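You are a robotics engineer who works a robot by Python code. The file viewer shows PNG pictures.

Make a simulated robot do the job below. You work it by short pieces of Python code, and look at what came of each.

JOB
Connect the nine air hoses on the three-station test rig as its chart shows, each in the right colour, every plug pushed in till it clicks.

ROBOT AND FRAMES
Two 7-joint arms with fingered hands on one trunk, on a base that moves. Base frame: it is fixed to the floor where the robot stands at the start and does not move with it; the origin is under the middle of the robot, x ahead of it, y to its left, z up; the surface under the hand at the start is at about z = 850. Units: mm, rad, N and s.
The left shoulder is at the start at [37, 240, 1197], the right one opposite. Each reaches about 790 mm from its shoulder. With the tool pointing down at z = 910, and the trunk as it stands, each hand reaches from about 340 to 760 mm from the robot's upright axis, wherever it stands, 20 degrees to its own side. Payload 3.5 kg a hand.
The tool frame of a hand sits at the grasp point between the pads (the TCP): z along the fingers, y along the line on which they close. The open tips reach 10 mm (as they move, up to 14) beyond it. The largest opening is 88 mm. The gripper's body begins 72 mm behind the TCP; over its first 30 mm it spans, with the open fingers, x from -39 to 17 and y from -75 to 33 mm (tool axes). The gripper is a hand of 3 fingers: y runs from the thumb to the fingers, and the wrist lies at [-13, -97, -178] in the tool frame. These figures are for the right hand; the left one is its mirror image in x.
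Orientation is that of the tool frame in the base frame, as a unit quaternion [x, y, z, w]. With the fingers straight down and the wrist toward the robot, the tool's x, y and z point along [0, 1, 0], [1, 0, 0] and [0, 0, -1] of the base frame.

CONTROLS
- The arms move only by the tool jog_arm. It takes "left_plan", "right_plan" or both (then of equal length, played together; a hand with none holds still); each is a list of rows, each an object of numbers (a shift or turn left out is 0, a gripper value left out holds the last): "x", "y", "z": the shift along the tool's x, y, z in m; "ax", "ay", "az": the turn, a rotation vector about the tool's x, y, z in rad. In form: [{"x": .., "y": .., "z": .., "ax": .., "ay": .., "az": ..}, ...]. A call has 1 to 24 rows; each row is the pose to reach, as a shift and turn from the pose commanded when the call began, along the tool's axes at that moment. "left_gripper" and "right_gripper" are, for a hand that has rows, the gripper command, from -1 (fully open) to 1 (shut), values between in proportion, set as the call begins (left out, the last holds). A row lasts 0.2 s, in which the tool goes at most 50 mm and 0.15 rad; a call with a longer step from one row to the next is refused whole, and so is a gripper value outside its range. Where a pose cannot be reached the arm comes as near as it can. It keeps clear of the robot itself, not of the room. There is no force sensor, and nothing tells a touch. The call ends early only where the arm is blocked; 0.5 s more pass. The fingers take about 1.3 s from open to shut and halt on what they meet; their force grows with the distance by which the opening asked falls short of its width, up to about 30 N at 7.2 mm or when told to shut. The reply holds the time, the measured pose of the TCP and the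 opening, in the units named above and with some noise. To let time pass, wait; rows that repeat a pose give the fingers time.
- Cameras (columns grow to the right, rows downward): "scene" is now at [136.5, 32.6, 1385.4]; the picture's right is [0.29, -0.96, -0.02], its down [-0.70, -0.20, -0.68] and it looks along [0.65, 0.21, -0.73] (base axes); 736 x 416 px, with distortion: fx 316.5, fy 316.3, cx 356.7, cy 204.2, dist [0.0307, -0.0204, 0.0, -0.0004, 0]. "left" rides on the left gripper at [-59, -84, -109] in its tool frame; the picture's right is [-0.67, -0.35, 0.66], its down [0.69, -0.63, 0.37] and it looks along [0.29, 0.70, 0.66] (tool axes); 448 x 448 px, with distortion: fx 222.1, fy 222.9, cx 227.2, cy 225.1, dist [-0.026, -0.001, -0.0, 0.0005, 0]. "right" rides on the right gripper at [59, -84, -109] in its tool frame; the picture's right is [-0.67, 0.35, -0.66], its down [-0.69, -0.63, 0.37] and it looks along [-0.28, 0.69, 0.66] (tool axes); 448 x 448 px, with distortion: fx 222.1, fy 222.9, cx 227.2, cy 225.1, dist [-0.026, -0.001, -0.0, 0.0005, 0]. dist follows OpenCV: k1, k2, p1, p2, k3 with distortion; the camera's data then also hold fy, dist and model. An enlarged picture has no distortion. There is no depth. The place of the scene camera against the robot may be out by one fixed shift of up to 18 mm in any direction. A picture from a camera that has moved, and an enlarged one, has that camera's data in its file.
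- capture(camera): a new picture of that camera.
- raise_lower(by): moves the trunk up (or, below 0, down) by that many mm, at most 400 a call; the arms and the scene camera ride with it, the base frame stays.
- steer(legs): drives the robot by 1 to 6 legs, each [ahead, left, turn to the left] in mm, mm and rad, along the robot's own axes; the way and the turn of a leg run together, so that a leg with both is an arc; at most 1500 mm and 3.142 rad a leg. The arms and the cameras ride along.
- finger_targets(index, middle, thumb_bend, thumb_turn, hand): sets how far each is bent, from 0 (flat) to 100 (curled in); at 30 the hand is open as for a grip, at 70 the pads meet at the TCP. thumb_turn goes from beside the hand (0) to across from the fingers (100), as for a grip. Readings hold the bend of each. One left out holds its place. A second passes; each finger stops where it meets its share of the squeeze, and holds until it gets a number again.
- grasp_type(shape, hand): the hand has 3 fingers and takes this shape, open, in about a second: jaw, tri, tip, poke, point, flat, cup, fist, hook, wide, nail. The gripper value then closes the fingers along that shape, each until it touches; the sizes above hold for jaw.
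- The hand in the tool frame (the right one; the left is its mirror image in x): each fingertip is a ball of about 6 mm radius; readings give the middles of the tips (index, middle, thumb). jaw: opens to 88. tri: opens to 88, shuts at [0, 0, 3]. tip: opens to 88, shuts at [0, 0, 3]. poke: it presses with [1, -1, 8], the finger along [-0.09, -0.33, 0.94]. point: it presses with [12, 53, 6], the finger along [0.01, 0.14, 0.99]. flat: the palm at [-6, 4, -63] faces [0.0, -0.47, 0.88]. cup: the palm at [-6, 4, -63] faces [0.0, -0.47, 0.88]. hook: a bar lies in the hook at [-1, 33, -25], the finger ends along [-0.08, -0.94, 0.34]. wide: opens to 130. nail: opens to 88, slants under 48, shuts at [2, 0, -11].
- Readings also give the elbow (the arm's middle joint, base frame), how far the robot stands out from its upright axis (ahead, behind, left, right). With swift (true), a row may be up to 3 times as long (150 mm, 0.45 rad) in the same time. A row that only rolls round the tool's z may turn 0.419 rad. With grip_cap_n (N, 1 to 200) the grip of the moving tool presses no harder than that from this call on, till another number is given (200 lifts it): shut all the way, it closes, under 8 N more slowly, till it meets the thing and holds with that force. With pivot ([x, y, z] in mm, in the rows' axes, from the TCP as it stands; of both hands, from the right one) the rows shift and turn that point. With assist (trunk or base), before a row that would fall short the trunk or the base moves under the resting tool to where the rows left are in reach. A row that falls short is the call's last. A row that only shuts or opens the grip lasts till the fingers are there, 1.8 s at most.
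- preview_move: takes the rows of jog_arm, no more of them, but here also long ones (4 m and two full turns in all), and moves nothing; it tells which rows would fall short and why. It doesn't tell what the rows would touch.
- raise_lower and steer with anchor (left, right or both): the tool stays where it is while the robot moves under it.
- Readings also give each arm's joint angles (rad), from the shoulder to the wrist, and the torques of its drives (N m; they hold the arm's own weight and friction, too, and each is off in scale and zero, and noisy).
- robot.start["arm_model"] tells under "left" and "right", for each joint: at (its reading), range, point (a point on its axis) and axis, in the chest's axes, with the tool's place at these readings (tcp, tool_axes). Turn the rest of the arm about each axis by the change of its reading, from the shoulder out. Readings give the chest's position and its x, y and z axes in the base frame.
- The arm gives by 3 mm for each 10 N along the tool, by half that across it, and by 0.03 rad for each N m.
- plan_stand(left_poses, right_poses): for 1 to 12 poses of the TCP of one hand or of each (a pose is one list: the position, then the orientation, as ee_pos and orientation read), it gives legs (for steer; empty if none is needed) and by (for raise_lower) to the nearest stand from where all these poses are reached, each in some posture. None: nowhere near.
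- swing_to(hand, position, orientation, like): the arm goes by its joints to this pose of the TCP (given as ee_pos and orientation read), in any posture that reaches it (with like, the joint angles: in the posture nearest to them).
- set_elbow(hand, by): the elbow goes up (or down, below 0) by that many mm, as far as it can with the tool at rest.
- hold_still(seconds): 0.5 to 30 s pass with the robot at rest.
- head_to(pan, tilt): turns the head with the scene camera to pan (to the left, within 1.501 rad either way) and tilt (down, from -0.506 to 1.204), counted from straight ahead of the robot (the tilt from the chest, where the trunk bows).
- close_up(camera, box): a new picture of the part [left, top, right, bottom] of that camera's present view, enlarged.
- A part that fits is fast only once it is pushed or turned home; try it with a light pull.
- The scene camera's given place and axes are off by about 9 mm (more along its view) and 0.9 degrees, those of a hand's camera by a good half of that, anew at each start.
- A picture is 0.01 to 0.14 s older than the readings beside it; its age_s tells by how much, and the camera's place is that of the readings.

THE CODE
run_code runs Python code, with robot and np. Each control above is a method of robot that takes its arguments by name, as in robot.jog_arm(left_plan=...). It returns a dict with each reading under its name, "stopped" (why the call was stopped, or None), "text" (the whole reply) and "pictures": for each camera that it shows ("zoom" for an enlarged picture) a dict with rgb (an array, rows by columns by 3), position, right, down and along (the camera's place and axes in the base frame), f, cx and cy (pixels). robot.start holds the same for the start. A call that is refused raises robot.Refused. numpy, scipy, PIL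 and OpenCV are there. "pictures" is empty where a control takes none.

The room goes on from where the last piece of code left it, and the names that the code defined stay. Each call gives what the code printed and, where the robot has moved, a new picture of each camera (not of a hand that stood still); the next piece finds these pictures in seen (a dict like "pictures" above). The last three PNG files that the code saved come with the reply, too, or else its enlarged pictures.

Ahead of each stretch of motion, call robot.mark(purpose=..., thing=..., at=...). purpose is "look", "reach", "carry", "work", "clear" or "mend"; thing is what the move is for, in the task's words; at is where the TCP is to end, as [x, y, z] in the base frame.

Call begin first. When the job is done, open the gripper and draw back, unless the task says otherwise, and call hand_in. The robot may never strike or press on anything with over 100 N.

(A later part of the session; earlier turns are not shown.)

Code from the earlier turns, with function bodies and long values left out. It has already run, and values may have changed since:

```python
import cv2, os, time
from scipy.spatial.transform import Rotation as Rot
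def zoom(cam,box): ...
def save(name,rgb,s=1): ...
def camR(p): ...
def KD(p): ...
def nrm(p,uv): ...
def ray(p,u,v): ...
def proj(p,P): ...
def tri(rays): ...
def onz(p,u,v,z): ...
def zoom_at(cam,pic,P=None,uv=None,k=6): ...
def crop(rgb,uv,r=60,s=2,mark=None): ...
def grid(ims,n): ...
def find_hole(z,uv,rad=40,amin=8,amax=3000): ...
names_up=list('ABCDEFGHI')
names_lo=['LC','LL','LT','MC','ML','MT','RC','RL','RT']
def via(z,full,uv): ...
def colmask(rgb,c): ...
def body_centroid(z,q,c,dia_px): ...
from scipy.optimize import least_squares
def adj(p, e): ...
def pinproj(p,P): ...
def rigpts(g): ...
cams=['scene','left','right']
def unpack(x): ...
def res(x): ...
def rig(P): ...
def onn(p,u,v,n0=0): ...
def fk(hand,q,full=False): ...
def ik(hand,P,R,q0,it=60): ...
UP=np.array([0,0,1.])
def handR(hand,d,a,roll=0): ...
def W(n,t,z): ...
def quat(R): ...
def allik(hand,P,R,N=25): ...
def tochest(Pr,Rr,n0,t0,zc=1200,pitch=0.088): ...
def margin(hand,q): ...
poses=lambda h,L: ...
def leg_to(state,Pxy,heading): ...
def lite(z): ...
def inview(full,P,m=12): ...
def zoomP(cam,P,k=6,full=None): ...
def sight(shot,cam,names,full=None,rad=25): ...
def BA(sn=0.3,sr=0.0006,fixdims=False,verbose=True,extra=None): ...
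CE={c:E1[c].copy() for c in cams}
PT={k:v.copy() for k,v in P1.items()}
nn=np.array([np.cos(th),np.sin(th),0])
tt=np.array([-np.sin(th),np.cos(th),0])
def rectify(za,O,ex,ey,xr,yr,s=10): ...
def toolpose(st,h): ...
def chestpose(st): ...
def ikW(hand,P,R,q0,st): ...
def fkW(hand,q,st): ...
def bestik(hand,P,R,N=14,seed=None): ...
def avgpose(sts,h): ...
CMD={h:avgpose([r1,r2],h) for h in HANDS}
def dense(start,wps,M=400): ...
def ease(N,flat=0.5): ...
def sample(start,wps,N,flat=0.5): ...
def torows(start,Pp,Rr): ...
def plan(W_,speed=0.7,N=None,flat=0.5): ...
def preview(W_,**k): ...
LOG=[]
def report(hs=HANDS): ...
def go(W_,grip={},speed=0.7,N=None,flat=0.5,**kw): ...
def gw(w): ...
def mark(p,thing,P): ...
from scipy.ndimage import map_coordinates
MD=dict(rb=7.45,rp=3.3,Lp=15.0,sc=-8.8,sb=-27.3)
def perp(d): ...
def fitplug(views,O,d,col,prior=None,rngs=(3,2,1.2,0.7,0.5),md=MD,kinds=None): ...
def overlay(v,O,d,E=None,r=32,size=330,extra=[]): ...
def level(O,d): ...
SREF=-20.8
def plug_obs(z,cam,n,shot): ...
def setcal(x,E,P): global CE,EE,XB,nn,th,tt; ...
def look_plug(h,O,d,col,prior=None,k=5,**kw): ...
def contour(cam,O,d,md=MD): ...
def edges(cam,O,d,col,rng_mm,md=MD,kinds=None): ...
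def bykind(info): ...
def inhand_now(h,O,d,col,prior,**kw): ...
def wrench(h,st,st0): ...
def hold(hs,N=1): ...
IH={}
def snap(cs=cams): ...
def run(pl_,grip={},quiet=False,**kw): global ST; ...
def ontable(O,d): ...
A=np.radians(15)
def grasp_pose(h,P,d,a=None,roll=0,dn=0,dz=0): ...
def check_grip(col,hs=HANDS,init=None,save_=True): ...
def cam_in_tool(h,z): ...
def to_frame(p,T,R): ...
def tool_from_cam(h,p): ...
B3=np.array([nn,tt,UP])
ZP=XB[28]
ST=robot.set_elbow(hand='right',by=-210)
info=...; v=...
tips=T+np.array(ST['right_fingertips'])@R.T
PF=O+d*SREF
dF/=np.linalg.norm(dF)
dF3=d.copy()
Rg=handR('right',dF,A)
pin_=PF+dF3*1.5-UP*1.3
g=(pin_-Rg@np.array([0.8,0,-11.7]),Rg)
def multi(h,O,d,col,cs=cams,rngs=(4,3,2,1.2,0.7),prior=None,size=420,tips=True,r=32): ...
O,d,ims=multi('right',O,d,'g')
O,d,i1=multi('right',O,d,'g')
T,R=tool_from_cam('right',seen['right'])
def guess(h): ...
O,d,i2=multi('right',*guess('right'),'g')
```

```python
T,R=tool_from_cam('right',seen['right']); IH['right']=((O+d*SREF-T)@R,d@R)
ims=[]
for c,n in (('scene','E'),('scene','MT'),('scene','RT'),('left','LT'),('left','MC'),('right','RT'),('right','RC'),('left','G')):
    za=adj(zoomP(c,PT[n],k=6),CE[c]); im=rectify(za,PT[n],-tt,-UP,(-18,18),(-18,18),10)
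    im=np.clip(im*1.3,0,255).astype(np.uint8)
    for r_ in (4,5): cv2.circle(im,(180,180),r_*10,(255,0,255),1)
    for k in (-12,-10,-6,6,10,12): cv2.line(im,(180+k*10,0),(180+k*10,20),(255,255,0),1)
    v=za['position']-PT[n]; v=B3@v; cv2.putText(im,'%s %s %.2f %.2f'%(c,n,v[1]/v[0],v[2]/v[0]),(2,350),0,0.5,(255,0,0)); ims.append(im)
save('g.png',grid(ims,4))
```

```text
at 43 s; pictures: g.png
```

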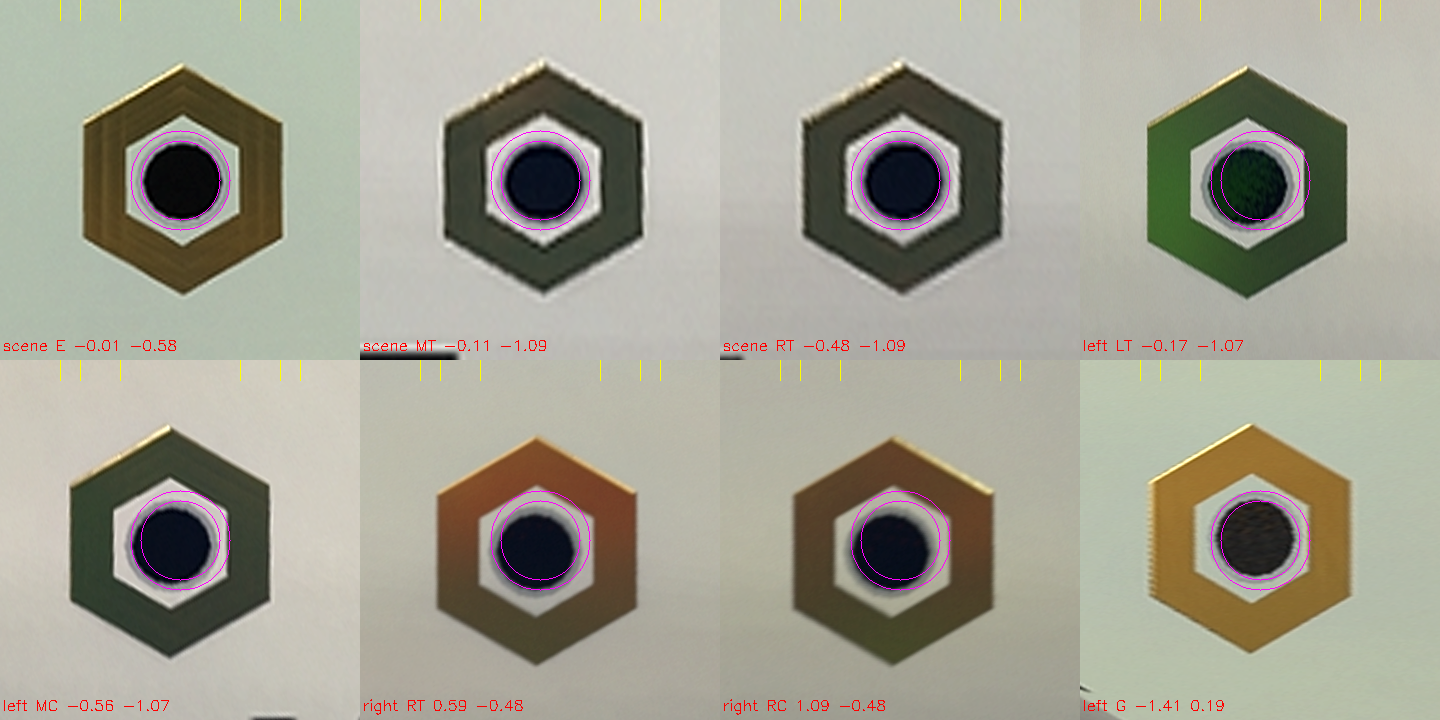

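```python
PORTS=names_up+names_lo
def find_hex(za,n,rng=3.0):
    C=PT[n]+nn*0.3; im=cv2.GaussianBlur(za['rgb'].astype(np.float32),(0,0),0.7); sh=np.zeros(2)
    an=np.repeat(np.arange(6)*np.pi/3,9); m=np.c_[np.cos(an),np.sin(an)]; tg=np.c_[-m[:,1],m[:,0]]; base=m*10+tg*np.tile(np.linspace(-4.4,4.4,9),6)[:,None]
    for rg,tol in ((rng,0.45),(0.7,0.25)):
        ts=np.arange(-rg-1.2,rg+1.21,0.1); xy=base[:,None]+sh+ts[None,:,None]*m[:,None]
        uv=pinproj(za,C+xy[...,:1]*tt+xy[...,1:]*UP)
        pr=np.stack([map_coordinates(im[...,c],[uv[...,1],uv[...,0]],order=1,cval=np.nan) for c in range(3)],-1)
        b=pr[...,2]; g=np.gradient(b,axis=1); off=np.full(len(m),np.nan); j=np.arange(11,len(ts)-11)
        for i in range(len(m)):
            if np.isnan(b[i]).any(): continue
            po=pr[i,j+10]; pi_=pr[i,j-10]
            ok=(po[:,2]>1.25*pi_[:,2]+8)&(po[:,2]>0.68*po[:,1])&(po[:,2]<1.2*po[:,0])&(po[:,0]>0.75*po[:,1])&(pi_[:,2]<1.05*pi_[:,1]+4)
            s_=np.where(ok,g[i,j],0); k=np.argmax(s_)
            if s_[k]>1.0:
                w=np.clip(g[i,j[k]-4:j[k]+5],0,None)**2; off[i]=(w@ts[j[k]-4:j[k]+5])/w.sum()
        v=np.where(~np.isnan(off))[0]
        if len(v)<14: return None
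        best=None
        for a_ in v[::2]:
            for b_ in v[::2]:
                if abs(np.cross(np.r_[m[a_],0],np.r_[m[b_],0])[2])<0.5 or b_<a_: continue
                s2=np.linalg.solve(m[[a_,b_]],off[[a_,b_]]); inl=v[abs(m[v]@s2-off[v])<tol]
                if best is None or len(inl)>len(best): best=inl
        if best is None or len(best)<14 or np.linalg.eigvalsh(m[best].T@m[best])[0]<3.5: return None
        x=np.linalg.lstsq(np.r_[np.c_[m[best],np.ones(len(best))],[[0,0,3.]]],np.r_[off[best],0],rcond=None)[0]; sh=sh+x[:2]
    return sh,len(best)
def register(c,near=None,nmax=7,full=None,verbose=True,minin=22):
    full=seen[c] if full is None else full; fa=adj(full,CE[c]); cand=[n for n in PORTS if inview(fa,PT[n],14)]
    cand=[n for n in cand if abs((fa['position']-PT[n])@nn)/np.linalg.norm(fa['position']-PT[n])>0.25]
    if near is not None: cand.sort(key=lambda n:np.linalg.norm(PT[n]-near))
    got=[]
    for n in cand:
        k=6 if c=='scene' or (PT[n]-fa['position'])@fa['along']>130 else 4
        za=adj(zoomP(c,PT[n],k=k,full=full),CE[c]); r_=find_hex(za,n,rng=3.5)
        if r_ and r_[1]>=minin: got.append((n,PT[n]+nn*0.3+tt*r_[0][0]+UP*r_[0][1],r_[1],r_[0]))
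        if len(got)>=nmax: break
    if not got:
        if verbose: print('   reg',c,'no ports')
        return CE[c].copy()
    Q=(np.array([g[1] for g in got])-fa['position'])@camR(fa); xy=Q[:,:2]/Q[:,2:]; P=np.array([PT[g[0]]+nn*0.3 for g in got])
    def f(e):
        p=adj(full,CE[c]+e); Q=(P-p['position'])@camR(p)
        return np.r_[((Q[:,:2]/Q[:,2:]-xy)*Q[:,2:]/0.08).ravel(),e[:3]/0.7,e[3:]/0.0015]
    so=least_squares(f,np.zeros(6),x_scale=[1,1,1,.002,.002,.002],loss='soft_l1',f_scale=2)
    if verbose: print('   reg',c,[(g[0],g[2],tuple(float(round(x,1)) for x in g[3])) for g in got][:7],'e',so.x[:3],np.degrees(so.x[3:]),'res',round(float(np.abs(so.fun[:-6]).max()*0.08),2))
    return CE[c]+so.x
for c in cams: register(c,near=PT['MT'])
def insert_pose(h,port,gap,roll=0,Pi=None,di=None):
    """hand pose that puts the collar's face gap mm before the port, plug along the port's axis"""
    if Pi is None: Pi,di=IH[h]
    a_=np.arctan2(di[2],abs(di[0])); R=handR(h,nn,a_,roll)
    ax=np.cross(R@di,nn); R=Rot.from_rotvec(ax/max(np.linalg.norm(ax),1e-9)*np.arcsin(np.linalg.norm(ax))).as_matrix()@R
    return PT[port]+nn*(0.3-gap)-R@(Pi-di*SREF),R
print(rig(insert_pose('right','MT',25)[0]))
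for P in (W(-95,60,995),W(-90,110,915),W(-110,130,920),W(-130,130,930)):
    for yaw in (0,0.5):
        c=to_frame(cam_in_tool('left',seen['left']),P,handR('left',nn*np.cos(yaw)+tt*np.sin(yaw),A)); print(rig(P),yaw,proj(c,PT['MT']-nn*12))
```

```text
reg scene [('MT', 54, (-0.3, -0.3)), ('ML', 54, (-0.3, -0.3)), ('RC', 54, (-0.3, -0.2)), ('MC', 30, (-0.2, -0.2)), ('RL', 54, (-0.3, -0.3)), ('RT', 54, (-0.4, -0.3)), ('LT', 54, (-0.1, -0.3))] e [-0.21 -0.06  0.21] [ 0.01 -0.   -0.  ] res 0.07
   reg left [('ML', 54, (0.7, -0.7)), ('RC', 32, (0.3, -0.6)), ('MC', 54, (0.9, -0.6)), ('RL', 51, (0.1, -0.6)), ('RT', 46, (-0.1, -0.6)), ('LT', 54, (1.3, -0.6)), ('F', 25, (0.6, 0.2))] e [-0.63 -0.29  1.25] [-0.   -0.01  0.01] res 0.09
   reg right [('MT', 47, (1.6, -1.3)), ('RC', 54, (1.1, -1.3)), ('RL', 54, (0.9, -1.3)), ('RT', 54, (0.5, -1.3))] e [ 1.03 -0.25  0.27] [-0.04  0.05  0.  ] res 0.05
[-39.63 -46.96 870.83]
[-95.  60. 995.] 0 [233.89 251.7 ]
[-95.  60. 995.] 0.5 [247.93 208.28]
[-90. 110. 915.] 0 [178.48 218.41]
[-90. 110. 915.] 0.5 [200.03 160.  ]
[-110.  130.  920.] 0 [174.16 221.13]
[-110.  130.  920.] 0.5 [195.81 158.06]
[-130.  130.  930.] 0 [175.49 231.78]
[-130.  130.  930.] 0.5 [195.35 167.95]
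at 43 s; pictures: 471_zoom.png, 472_zoom.png, 473_zoom.png
```

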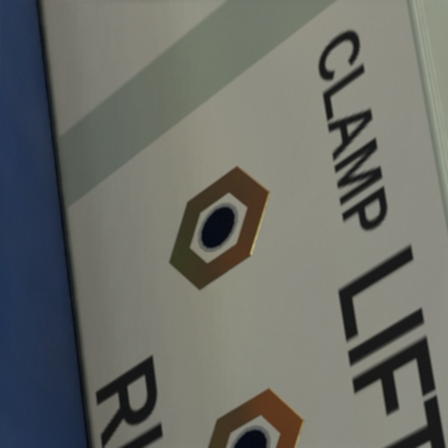

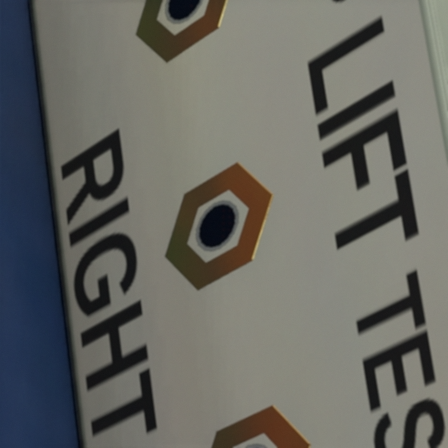

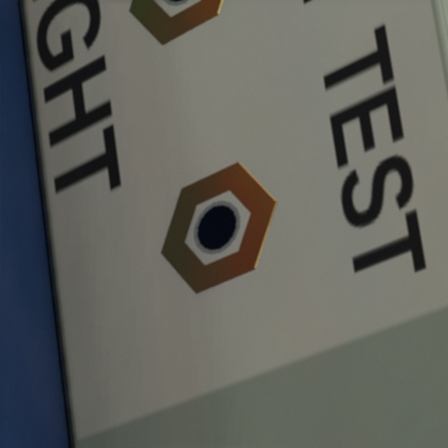

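```python
def find_plug(c,uv_body,uv_tip,col,k=None,flat=0.1):
    ca=adj(seen[c],CE[c]); P=onz(ca,*uv_body,ZP); d0=onz(ca,*uv_tip,ZP)-P; d0/=np.linalg.norm(d0)
    O,d,info,v=look_plug(c,P-d0*SREF,d0,col,prior=lambda O,d:np.array([d[2]/flat,(O[2]-ZP)/1]),k=k or (6 if c=='scene' else 5),rngs=(6,4,3,2,1.2,0.7,0.5))
    print('found',rig(O+d*SREF),B3@d,info['inl']); return O+d*SREF,d,overlay(v,O,d,r=40)
PFL,dFL,im=find_plug('left',(377,332),(373,370),'g')
ST=robot.grasp_type(shape='nail',hand='left')
dh=dFL*[1,1,0]; dh/=np.linalg.norm(dh)
pre_=insert_pose('right','MT',25)
Wp={'right':[(W(-78,-200,895),pre_[1]),(pre_[0]-nn*22+UP*6-tt*10,pre_[1]),pre_],'left':[(PFL+UP*60-dh*10+tt*15,handR('left',dh,A))]}
go(Wp,grip={'left':gw(28)})
print(ST['right_fingertips'])
def measure(h,port,col,cs=None,rngs=(4,3,2,1.2,0.7,0.5),size=420,guess_=None,verbose=False):
    cs=cs or [h,'scene']; reg={c:register(c,near=PT[port],nmax=5,verbose=verbose) for c in cs}
    O0,d0=guess(h) if guess_ is None else guess_
    vs=[adj(zoomP(c,O0-d0*6,k=4 if c==h else 6),reg[c]) for c in cs]
    O,d,info=fitplug(vs,O0,d0,col,rngs=rngs,prior=lambda O,d:np.r_[(O-O0)/6,(d-d0)/0.15])
    # tool pose from the registered hand camera
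    ca=adj(seen[h],reg[h]); ct=cam_in_tool(h,seen[h]); R=camR(ca)@camR(ct).T; U,_,Vt=np.linalg.svd(R); R=U@Vt; T=ca['position']-R@ct['position']
    IH[h]=((O+d*SREF-T)@R,d@R); tip=B3@(O+d*MD['Lp']-PT[port]); col_=B3@(O-PT[port])
    k=0; per=[]
    for E_,_ in info['E']: per.append(int((abs(info['r'][k:k+len(E_)])<0.2).sum())); k+=len(E_)
    print('%s->%s tip'%(h,port),tip,'collar',col_,'yaw,pitch',np.degrees(np.arcsin((B3@d)[1:])).round(1),'| in hand',IH[h][0],IH[h][1],'| inl',per,'/',info['n'],'| tcp off',B3@(T-CMD[h][0]))
    ims=[np.clip(overlay(v,O,d,size=size,r=32,extra=[PT[port]])*1.25,0,255) for v in vs]
    return dict(O=O,d=d,T=T,R=R,ims=ims,per=per,info=info)
M=measure('right','MT','g',cs=cams,verbose=True); save('g.png',grid(M['ims'],3))
```

```text
found [-94.6  123.45 858.31] [ 0.8   0.6  -0.02] 115
right at [-40.3 -48.  871.5] off [-0.6 -1.   0.7] [0.2 0.3 0. ] w 0.0 q [ 0.92  0.52 -0.78  1.38  1.56 -1.19 -0.62] elbow [-304. -332. 1034.]
left at [-102.5  132.5  918.1] off [ 0.1  0.  -0.2] [-0.2  0.3  0.1] w 28.1 q [ 0.62  0.66 -0.53  1.97  1.16 -1.55  0.35] elbow [-370.  393. 1001.]
[[3.8, 1.3, -11.2], [-7.3, -0.9, -49.9], [1.8, -6.7, -11.3]]
   reg scene [('ML', 54, (-0.3, -0.2)), ('MC', 54, (-0.3, -0.2)), ('RL', 40, (-0.4, -0.3)), ('LT', 33, (-0.3, -0.2)), ('F', 54, (-0.3, -0.1))] e [-0.11 -0.1   0.13] [ 0.01 -0.02 -0.01] res 0.01
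   reg left [('MT', 35, (-0.8, 0.5)), ('ML', 54, (-0.7, 0.4)), ('MC', 54, (-0.7, 0.3)), ('RT', 53, (-0.9, 0.9)), ('LT', 25, (-0.5, 0.2))] e [-0.    0.41  0.38] [-0.06  0.03  0.1 ] res 0.06
   reg right [('LT', 30, (-0.1, 0.1)), ('LL', 44, (-0.1, 0.1)), ('LC', 37, (-0.2, 0.2))] e [ 0.05 -0.08  0.06] [-0.01 -0.02 -0.01] res 0.05
right->MT tip [-13.06  -1.42  -0.45] collar [-27.71  -0.87   0.64] yaw,pitch [-2.1 -4.2] | in hand [  2.87  -0.76 -17.23] [-0.93 -0.02  0.37] | inl [9, 14, 7] / 66 | tcp off [-0.97 -0.45  0.64]
at 49 s; pictures: scene, right, left, g.png
```

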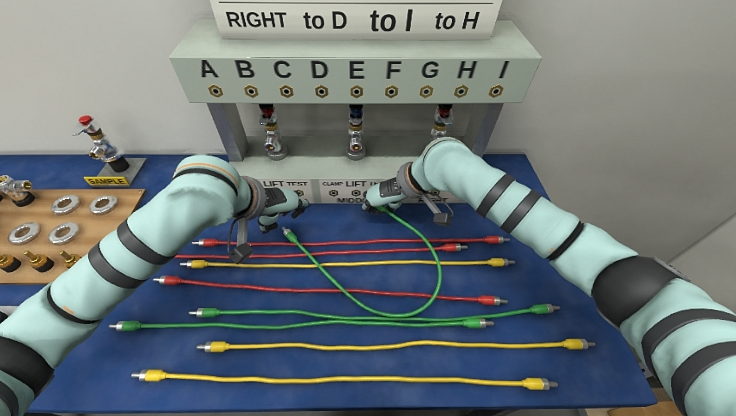

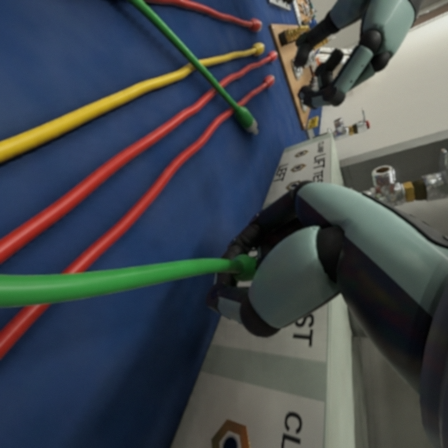

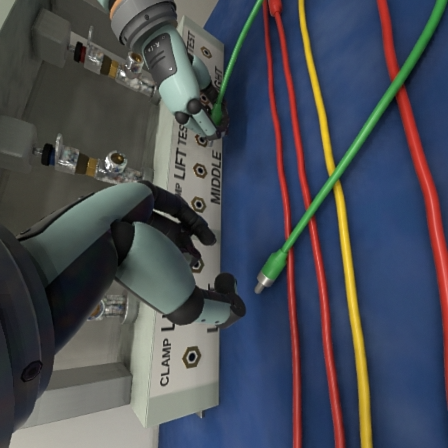

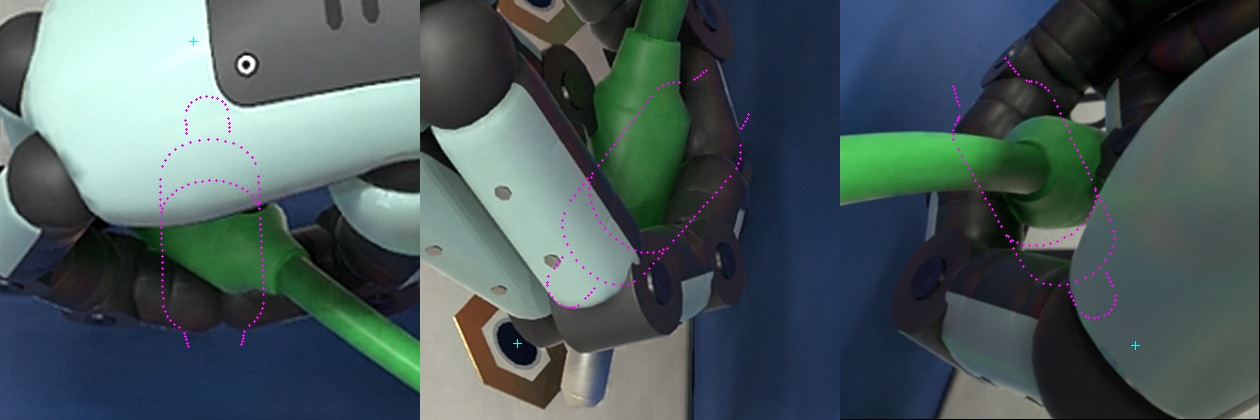

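```python
for s_ in LOG[4:]:
    print(s_['clock'],'L',s_['left_width'],s_['left_bend'],s_['left_fingertips'],'| R',s_['right_width'],s_['right_bend'],s_['right_fingertips'])
T,R=tool_from_cam('left',seen['left']); tips=T+np.array(ST['left_fingertips'])@R.T
ims=[]
for c,k,P in (('right',6,T-R[:,2]*15),('scene',6,T-R[:,2]*15),('left',4,T-R[:,2]*15)):
    z=zoomP(c,P,k=k); za=adj(z,CE[c]); im=np.clip(z['rgb']*1.6,0,255).astype(np.uint8); ims.append(im)
ims.append(np.clip(zoomP('scene',CMD['right'][0]+UP*20,k=6)['rgb']*1.6,0,255))
save('g.png',grid(ims,2))
```

```text
16.8 L 6.6 [63.0, 65.0, 67.0, 100.0] [[-5.5, 11.5, 4.1], [9.1, 10.6, 4.0], [0.5, -8.7, 1.9]] | R 8.6 [64.0, 68.0, 64.0, 100.0] [[5.4, 10.0, 4.5], [-9.4, 8.9, 3.2], [-0.3, -13.3, 2.2]]
19.2 L 4.8 [65.0, 67.0, 68.0, 100.0] [[-7.1, 9.5, 3.5], [9.7, 10.3, 2.1], [1.8, -8.9, 2.5]] | R 0.0 [72.0, 72.0, 73.0, 100.0] [[4.7, -3.1, 1.6], [-10.0, 0.9, 1.4], [-3.0, 3.2, 0.4]]
21.3 L 5.3 [64.0, 67.0, 68.0, 100.0] [[-5.0, 11.0, 3.7], [9.1, 9.4, 1.7], [-0.3, -8.8, 2.5]] | R 28.2 [58.0, 57.0, 58.0, 100.0] [[3.9, 20.4, 3.6], [-8.2, 20.1, 2.9], [0.7, -21.2, 2.4]]
22.9 L 26.1 [57.0, 58.0, 58.0, 100.0] [[-5.1, 20.3, 4.2], [10.2, 18.6, 3.9], [-0.3, -20.1, 1.8]] | R 28.2 [57.0, 57.0, 56.0, 100.0] [[5.1, 19.7, 3.5], [-8.2, 20.1, 2.9], [0.7, -21.2, 2.4]]
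24.2 L 8.6 [66.0, 66.0, 64.0, 100.0] [[-4.7, 10.5, 4.1], [8.7, 9.2, 3.5], [-0.5, -12.5, 2.0]] | R 10.2 [65.0, 67.0, 63.0, 100.0] [[5.0, 9.6, 3.2], [-8.7, 9.0, 3.7], [0.0, -14.0, 1.5]]
25.8 L 6.9 [66.0, 67.0, 65.0, 100.0] [[-5.8, 7.8, 3.8], [9.7, 8.1, 4.7], [-0.8, -12.0, 3.3]] | R 7.2 [67.0, 68.0, 64.0, 100.0] [[6.4, 8.7, 4.1], [-8.8, 8.3, 3.0], [0.1, -14.2, 3.5]]
30.2 L 7.7 [67.0, 68.0, 64.0, 100.0] [[-5.3, 9.3, 2.4], [10.2, 7.5, 2.6], [-0.8, -12.0, 3.3]] | R 0.0 [70.0, 72.0, 71.0, 100.0] [[0.9, 2.5, 2.9], [-8.2, 0.4, 1.8], [-0.7, -3.6, 2.1]]
34.7 L 7.7 [67.0, 68.0, 64.0, 100.0] [[-5.3, 9.3, 2.4], [9.1, 7.9, 3.0], [-0.8, -12.0, 3.3]] | R 27.8 [68.0, 93.0, 50.0, 100.0] [[0.9, 20.0, -10.9], [-7.0, -2.9, -38.4], [0.8, -19.5, -12.8]]
36.9 L 8.6 [66.0, 68.0, 64.0, 100.0] [[-5.4, 10.1, 3.1], [9.1, 7.9, 3.0], [-0.8, -12.1, 1.7]] | R 27.8 [68.0, 93.0, 50.0, 100.0] [[0.9, 20.0, -10.9], [-7.0, -2.9, -38.4], [0.8, -19.5, -12.8]]
38.6 L 8.6 [66.0, 68.0, 64.0, 100.0] [[-5.3, 9.9, 2.8], [9.1, 7.9, 3.0], [-0.6, -12.7, 1.6]] | R 27.8 [68.0, 93.0, 50.0, 100.0] [[0.9, 20.0, -10.9], [-7.0, -2.9, -38.4], [0.8, -19.5, -12.8]]
40.3 L 8.3 [66.0, 68.0, 64.0, 100.0] [[-5.3, 9.9, 2.8], [9.1, 7.9, 3.0], [0.2, -12.3, 2.5]] | R 9.2 [74.0, 96.0, 50.0, 100.0] [[2.8, 8.3, -10.6], [-6.7, -3.8, -43.6], [3.0, -12.2, -13.1]]
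42.8 L 6.5 [71.0, 71.0, 66.0, 100.0] [[-5.2, 5.2, 2.3], [8.5, 2.3, 1.8], [-1.0, -3.2, -0.1]] | R 8.8 [74.0, 100.0, 50.0, 100.0] [[2.8, 8.3, -10.6], [-7.2, -2.7, -48.9], [2.6, -12.5, -12.0]]
48.6 L 28.1 [68.0, 93.0, 50.0, 100.0] [[-1.0, 20.2, -10.1], [7.6, -2.5, -38.8], [-0.4, -20.1, -11.6]] | R 0.0 [77.0, 100.0, 53.0, 100.0] [[3.8, 1.3, -11.2], [-7.3, -0.9, -49.9], [1.8, -6.7, -11.3]]
at 49 s; pictures: g.png
```

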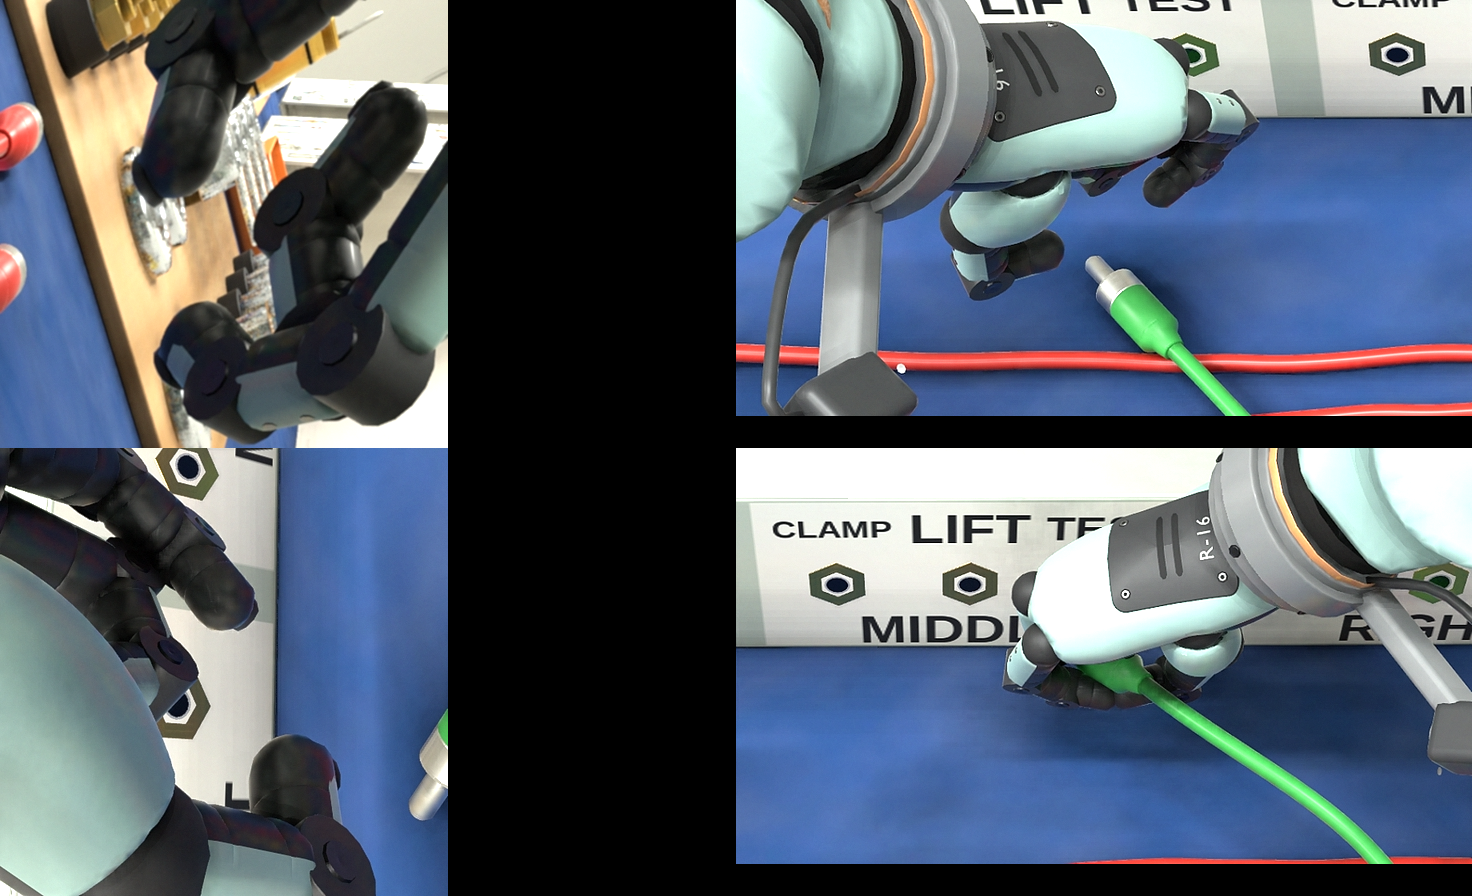

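```python
reg={c:register(c,near=PT['ML'],nmax=9,verbose=False) for c in cams}
def hose_center_rays(c,n0,t0,col):
    P=W(n0,t0,852); za=adj(zoomP(c,P,k=6),reg[c]); ns=np.arange(-14,14,0.05); out=[]
    for dt in np.linspace(-4,4,9):
        G=P+ns[:,None]*nn+dt*tt; uv=pinproj(za,G); pr=np.stack([map_coordinates(za['rgb'][...,k].astype(float),[uv[:,1],uv[:,0]],order=1) for k in range(3)],-1)
        m=colmask(pr,col); 
        from scipy.ndimage import label,binary_closing
        lab,k=label(binary_closing(m,np.ones(15)))
        if k==0: continue
        i=min(range(1,k+1),key=lambda i:abs(ns[lab==i].mean())); a_,b_=ns[lab==i][[0,-1]]
        C=rig(za['position']); an=[np.arctan2(852-C[2],n0+x-C[0]) for x in (a_,b_)]; out.append((np.mean(an),abs(an[1]-an[0])))
    return C,np.median(out,0)
for n0,t0,col in ((-104,30,'r'),(-131,30,'r'),(-154,-10,'y'),(-104,-10,'r')):
    L=[]
    for c in cams:
        if inview(adj(seen[c],reg[c]),W(n0,t0,852),30):
            C,(an,wd)=hose_center_rays(c,n0,t0,col); L.append((np.array([C[0],0,C[2]]),np.array([np.cos(an),0,np.sin(an)]),wd))
    P,e=tri([(a_,b_) for a_,b_,_ in L]); print(n0,t0,P,np.round(e,2),[round(w_*np.linalg.norm(P-a_),2) for a_,_,w_ in L])
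ims=[]
for c,t0 in (('left',150),('left',60),('scene',20)):
    za=adj(zoomP(c,W(0,t0,852),k=6),reg[c]); im=rectify(za,W(0.5,t0,850),-tt,-UP,(-15,15),(-12,12),14); im=np.clip(im*1.4,0,255).astype(np.uint8)
    for k in range(-10,11,2): cv2.line(im,(0,(k+12)*14),(25,(k+12)*14),(255,255,0),1); cv2.putText(im,str(850-k),(28,(k+12)*14+4),0,0.35,(255,255,0))
    ims.append(im)
save('g.png',grid(ims,3)); print(ZP)
```

```text
-104 30 [-105.04    0.    852.25] [0.07 0.06 0.02] [np.float64(5.66), np.float64(5.56), np.float64(5.64)]
-131 30 [-128.3     0.    851.97] [0.05 0.05 0.  ] [np.float64(5.74), np.float64(5.6), np.float64(5.75)]
-154 -10 [-152.93    0.    852.14] [0.03 0.04 0.  ] [np.float64(5.9), np.float64(5.68), np.float64(5.6)]
-104 -10 [-104.96    0.    852.1 ] [0.09 0.08 0.02] [np.float64(5.67), np.float64(5.36), np.float64(5.84)]
856.0683071786026
at 49 s; pictures: g.png
```

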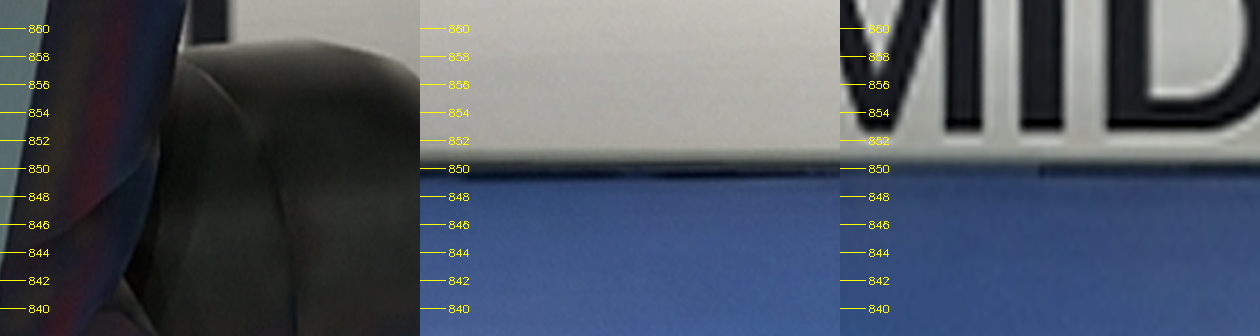

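```python
mark('mend','right plug of the first green hose: set down to grip anew',W(-60,-140,850))
Rg=handR('right',nn,np.radians(18))
go({'right':[(W(-58,-120,865),Rg),(W(-58,-140,850),Rg)]},N=7)
print(ST['right_fingertips'],*wrench('right',ST,LOG[-2]))
save('g.png',grid([np.clip(zoomP(c,CMD['right'][0]+UP*20,k=4 if c=='right' else 6)['rgb']*1.5,0,255) for c in cams],3))
```

```text
right at [ -59.2 -141.5  850.2] off [-1.2 -1.5  0.2] [0.1 0.1 0.2] w 0.0 q [ 0.76  0.7  -0.7   1.48  1.68 -1.19 -0.81] elbow [-346. -392. 1031.]
[[3.8, 1.3, -11.2], [-7.3, -0.9, -49.9], [1.8, -6.7, -11.3]] [2.71 2.56 0.38] [-0.44  0.42  0.2 ]
at 51 s; pictures: scene, right
```

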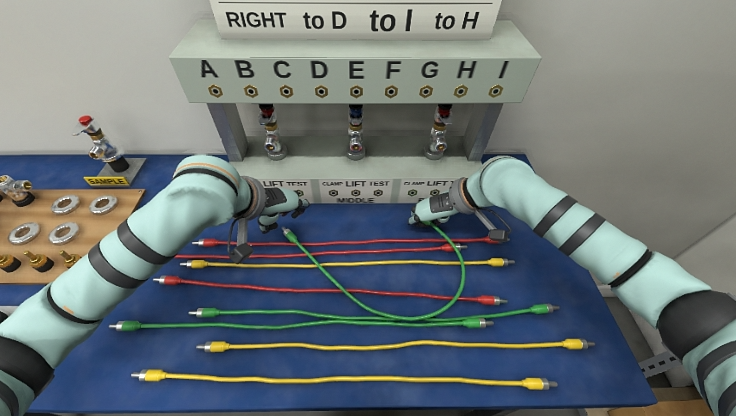

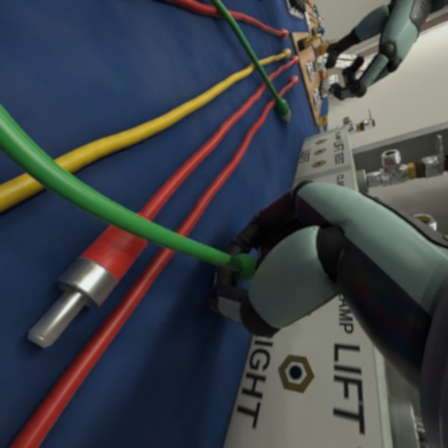

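View /workdir/runs/start0/g.png

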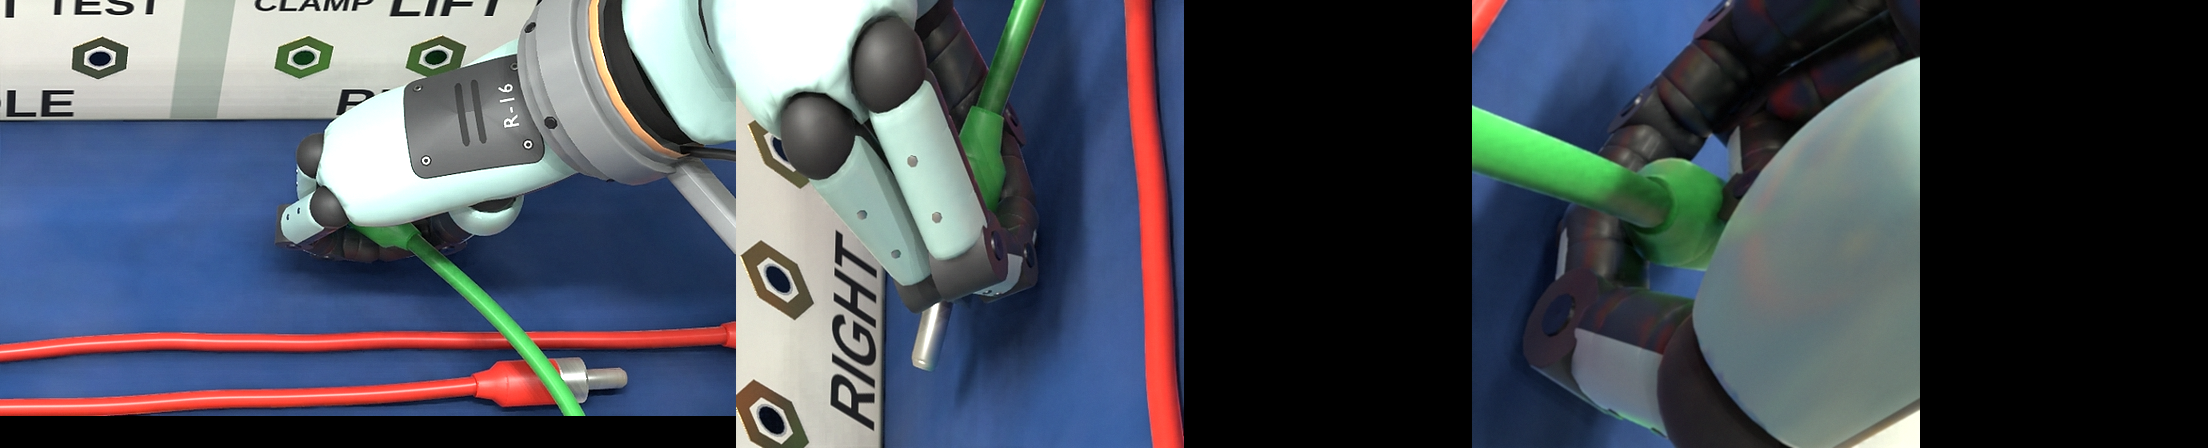

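```python
_cnt=[0]
def show(ims,n=3,s=1):
    _cnt[0]+=1; save('v%03d.png'%_cnt[0],grid([np.clip(i,0,255).astype(np.uint8) for i in ims],n),s)
zs={c:adj(zoomP(c,CMD['right'][0]+UP*20,k=4 if c=='right' else 6),CE[c]) for c in cams}
back,e=tri([ray(zs['scene'],415,243),ray(zs['left'],988-736,112),ray(zs['right'],1640-1472,195)]); print(rig(back),e)
o,dv=ray(zs['left'],923-736,368); ks=np.linspace(100,500,4000); dd=np.linalg.norm(o+ks[:,None]*dv-back,axis=1)-50.6
for i in np.where(np.diff(np.sign(dd)))[0]: 
    tipP=o+ks[i]*dv; d0=(tipP-back)/50.6; print(rig(tipP),B3@d0)
O,d,info=fitplug(list(zs.values()),back+d0*35.9,d0,'g',rngs=(3,2,1.2,0.7)); T,R=tool_from_cam('right',seen['right'])
print(rig(O+d*SREF),B3@d,(O+d*SREF-T)@R,d@R,info['inl'])
show([overlay(v,O,d,size=420)*1.4 for v in zs.values()])
```

```text
[ -76.08 -152.13  874.55] [0.4724590652228161, 0.9314041604160221, 0.4738925727969992]
[ -66.27 -161.72  874.04] [ 0.69 -0.73 -0.01] [  0.84 -21.4  -25.64] [-0.65 -0.73  0.22] 15
at 51 s; pictures: v001.png
```

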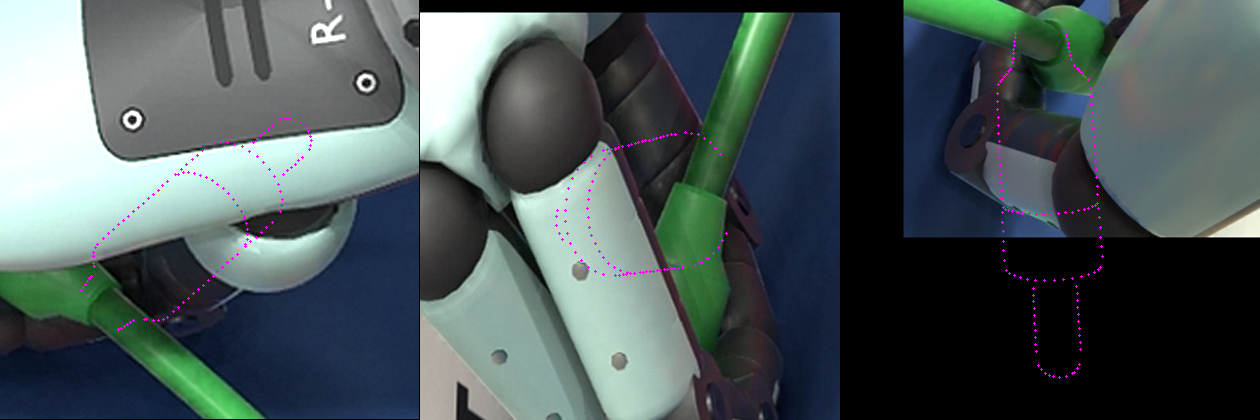

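```python
print(dd.min(),rig(o+ks[dd.argmin()]*dv))
d0=(o+ks[dd.argmin()]*dv-back); d0/=np.linalg.norm(d0); print(B3@d0)
best=None
for yaw in (40,50,60):
  for pit in (-5,-15,-25):
    y_,p_=np.radians([yaw,pit]); d0=nn*np.cos(y_)*np.cos(p_)+tt*np.sin(y_)*np.cos(p_)+UP*np.sin(p_)
    O,d,info=fitplug(list(zs.values()),back+d0*35.9,d0,'g',rngs=(4,3,2,1.2,0.7))
    if best is None or info['inl']>best[2]['inl']: best=(O,d,info)
O,d,info=best
print(rig(O+d*SREF),B3@d,(O+d*SREF-T)@R,d@R,info['inl'])
show([overlay(v,O,d,size=420)*1.4 for v in zs.values()])
```

```text
0.6930806954067066 [ -37.59 -119.63  864.88]
[ 0.75  0.63 -0.19]
[ -62.9  -142.89  870.43] [ 0.74  0.61 -0.29] [ -1.3  -2.6 -21.1] [-0.61  0.61  0.51] 63
at 51 s; pictures: v002.png
```

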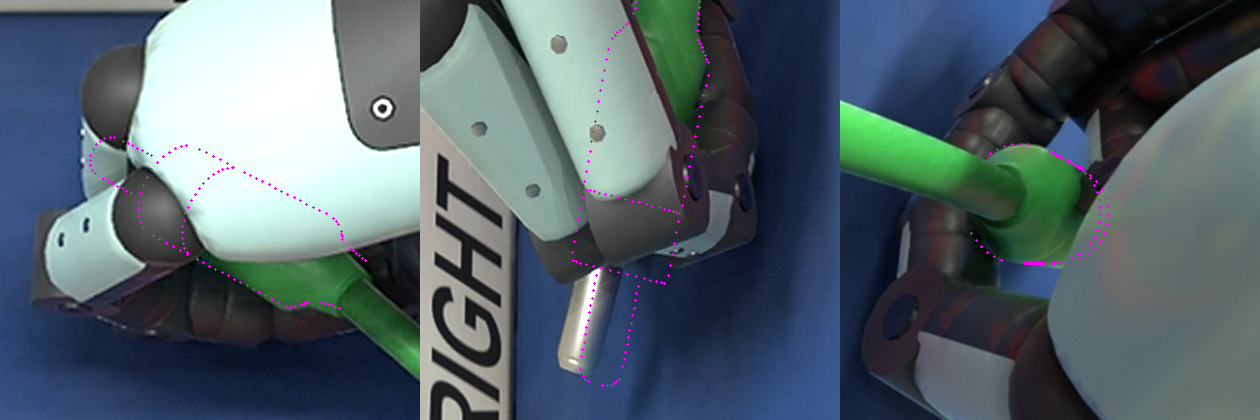

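```python
def yawdir(deg): return nn*np.cos(np.radians(deg))+tt*np.sin(np.radians(deg))
go({'right':[(W(-55,-140,849),handR('right',yawdir(-42),np.radians(15)))]},N=8)
run(hold(['right'],2),grip={'right':gw(38)})
print(ST['right_fingertips'])
show([zoomP(c,CMD['right'][0]+UP*12,k=4 if c=='right' else 6)['rgb']*1.5 for c in ('scene','left','right')],2)
```

```text
right at [ -55.4 -140.3  850. ] off [-0.4 -0.3  1. ] [ 0.  -0.3 -0.1] w 0.0 q [ 0.67  0.63 -0.67  1.68  0.98 -1.24  0.26] elbow [-360. -381. 1000.]
right at [ -55.4 -140.3  850.3] off [-0.4 -0.3  1.3] [ 0.  -0.3  0. ] w 41.1 q [ 0.67  0.63 -0.67  1.68  0.98 -1.24  0.26] elbow [-366. -379. 1002.]
[[1.1, 24.6, -10.7], [-7.2, -2.9, -39.3], [2.5, -27.7, -11.8]]
at 55 s; pictures: scene, right, v003.png
```

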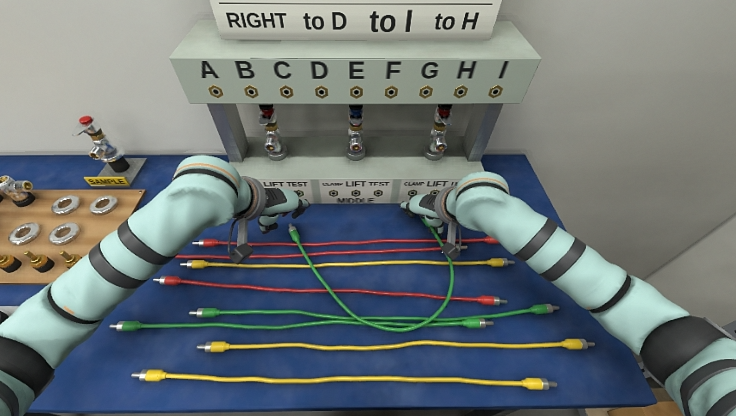

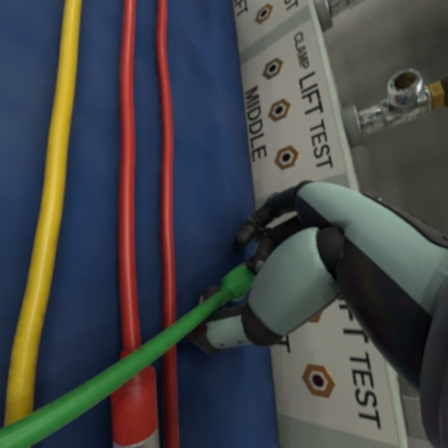

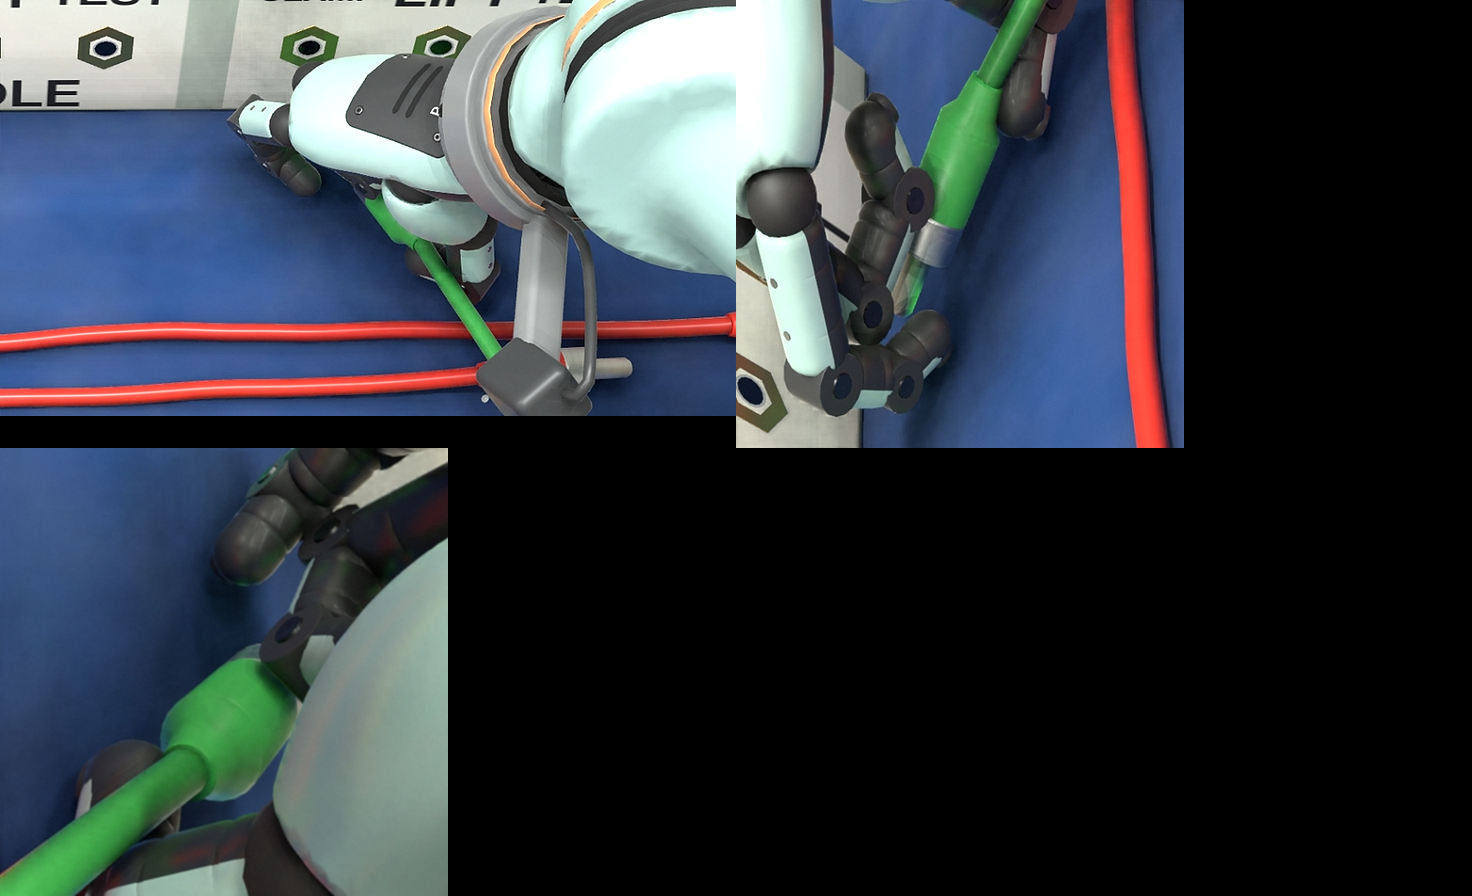

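```python
A=np.radians(12)
Wp={'right':[(W(-56,-142,852),handR('right',yawdir(-10),np.radians(15))),(W(-60,-143,862),handR('right',yawdir(8),A)),(W(-64,-143,895),handR('right',yawdir(12),A))]}
go(Wp,grip={'right':gw(46)},N=11)
ST=robot.grasp_type(shape='jaw',hand='right'); snap(); report(['right'])
```

```text
right at [ -63.6 -145.5  894.3] off [ 0.4 -2.5 -0.7] [ 0.1 -0.3 -0.2] w 47.6 q [ 0.9   0.73 -0.71  1.39  2.01 -1.46 -0.88] elbow [-320. -388. 1062.]
right at [ -63.6 -145.3  894.2] off [ 0.4 -2.3 -0.8] [ 0.  -0.1 -0.2] w 82.0 q [ 0.9   0.73 -0.71  1.39  2.01 -1.46 -0.88] elbow [-320. -390. 1066.]
at 59 s; pictures: scene, right
```

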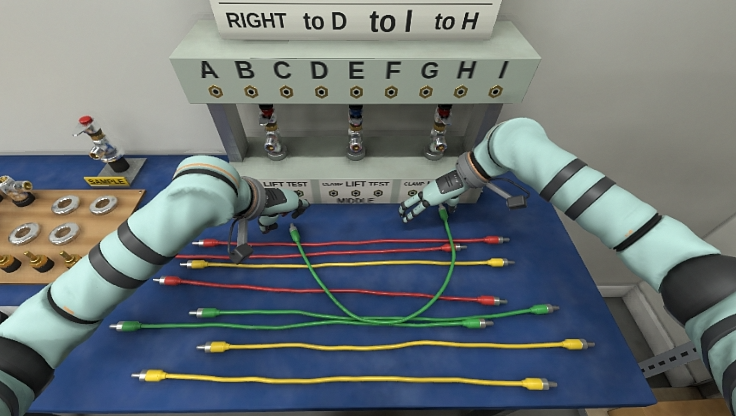

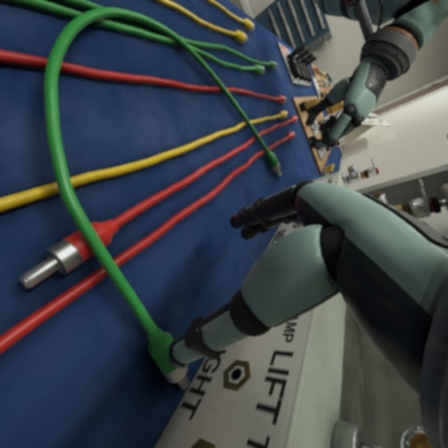

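```python
def locate(P,d0,col,cs,near=None,rngs=(6,4,3,2,1.2,0.7,0.5),zs=2.5,size=400):
    reg={c:register(c,near=P,nmax=5,verbose=False) for c in cs}
    vs=[]
    for c in cs:
        dist=(P-seen[c]['position'])@seen[c]['along']
        vs.append(adj(zoomP(c,P+d0*8,k=6 if c=='scene' or dist>190 else 4),reg[c]))
    O,d,info=fitplug(vs,P-d0*SREF,d0,col,rngs=rngs,prior=lambda O,d:np.array([d[2]/0.12,((O+d*SREF)[2]-ZP-0.3)/zs]))
    print('plug at',rig(O+d*SREF),'yaw %.1f pitch %.1f'%(np.degrees(np.arctan2(d@tt,d@nn)),np.degrees(np.arcsin(d[2]))),'inl',info['inl'],'/',info['n'])
    return O+d*SREF,d,[overlay(v,O,d,r=38,size=size)*1.25 for v in vs],info
ca=adj(seen['right'],CE['right']); P=onz(ca,163,350,ZP+1); d0=onz(ca,183,384,ZP+1)-P; d0/=np.linalg.norm(d0)
PF,dF3,ims,info=locate(P,d0,'g',['right','scene','left']); show(ims)
```

```text
plug at [ -40.97 -187.19  859.77] yaw -0.2 pitch -8.4 inl 197 / 249
at 59 s; pictures: v004.png
```

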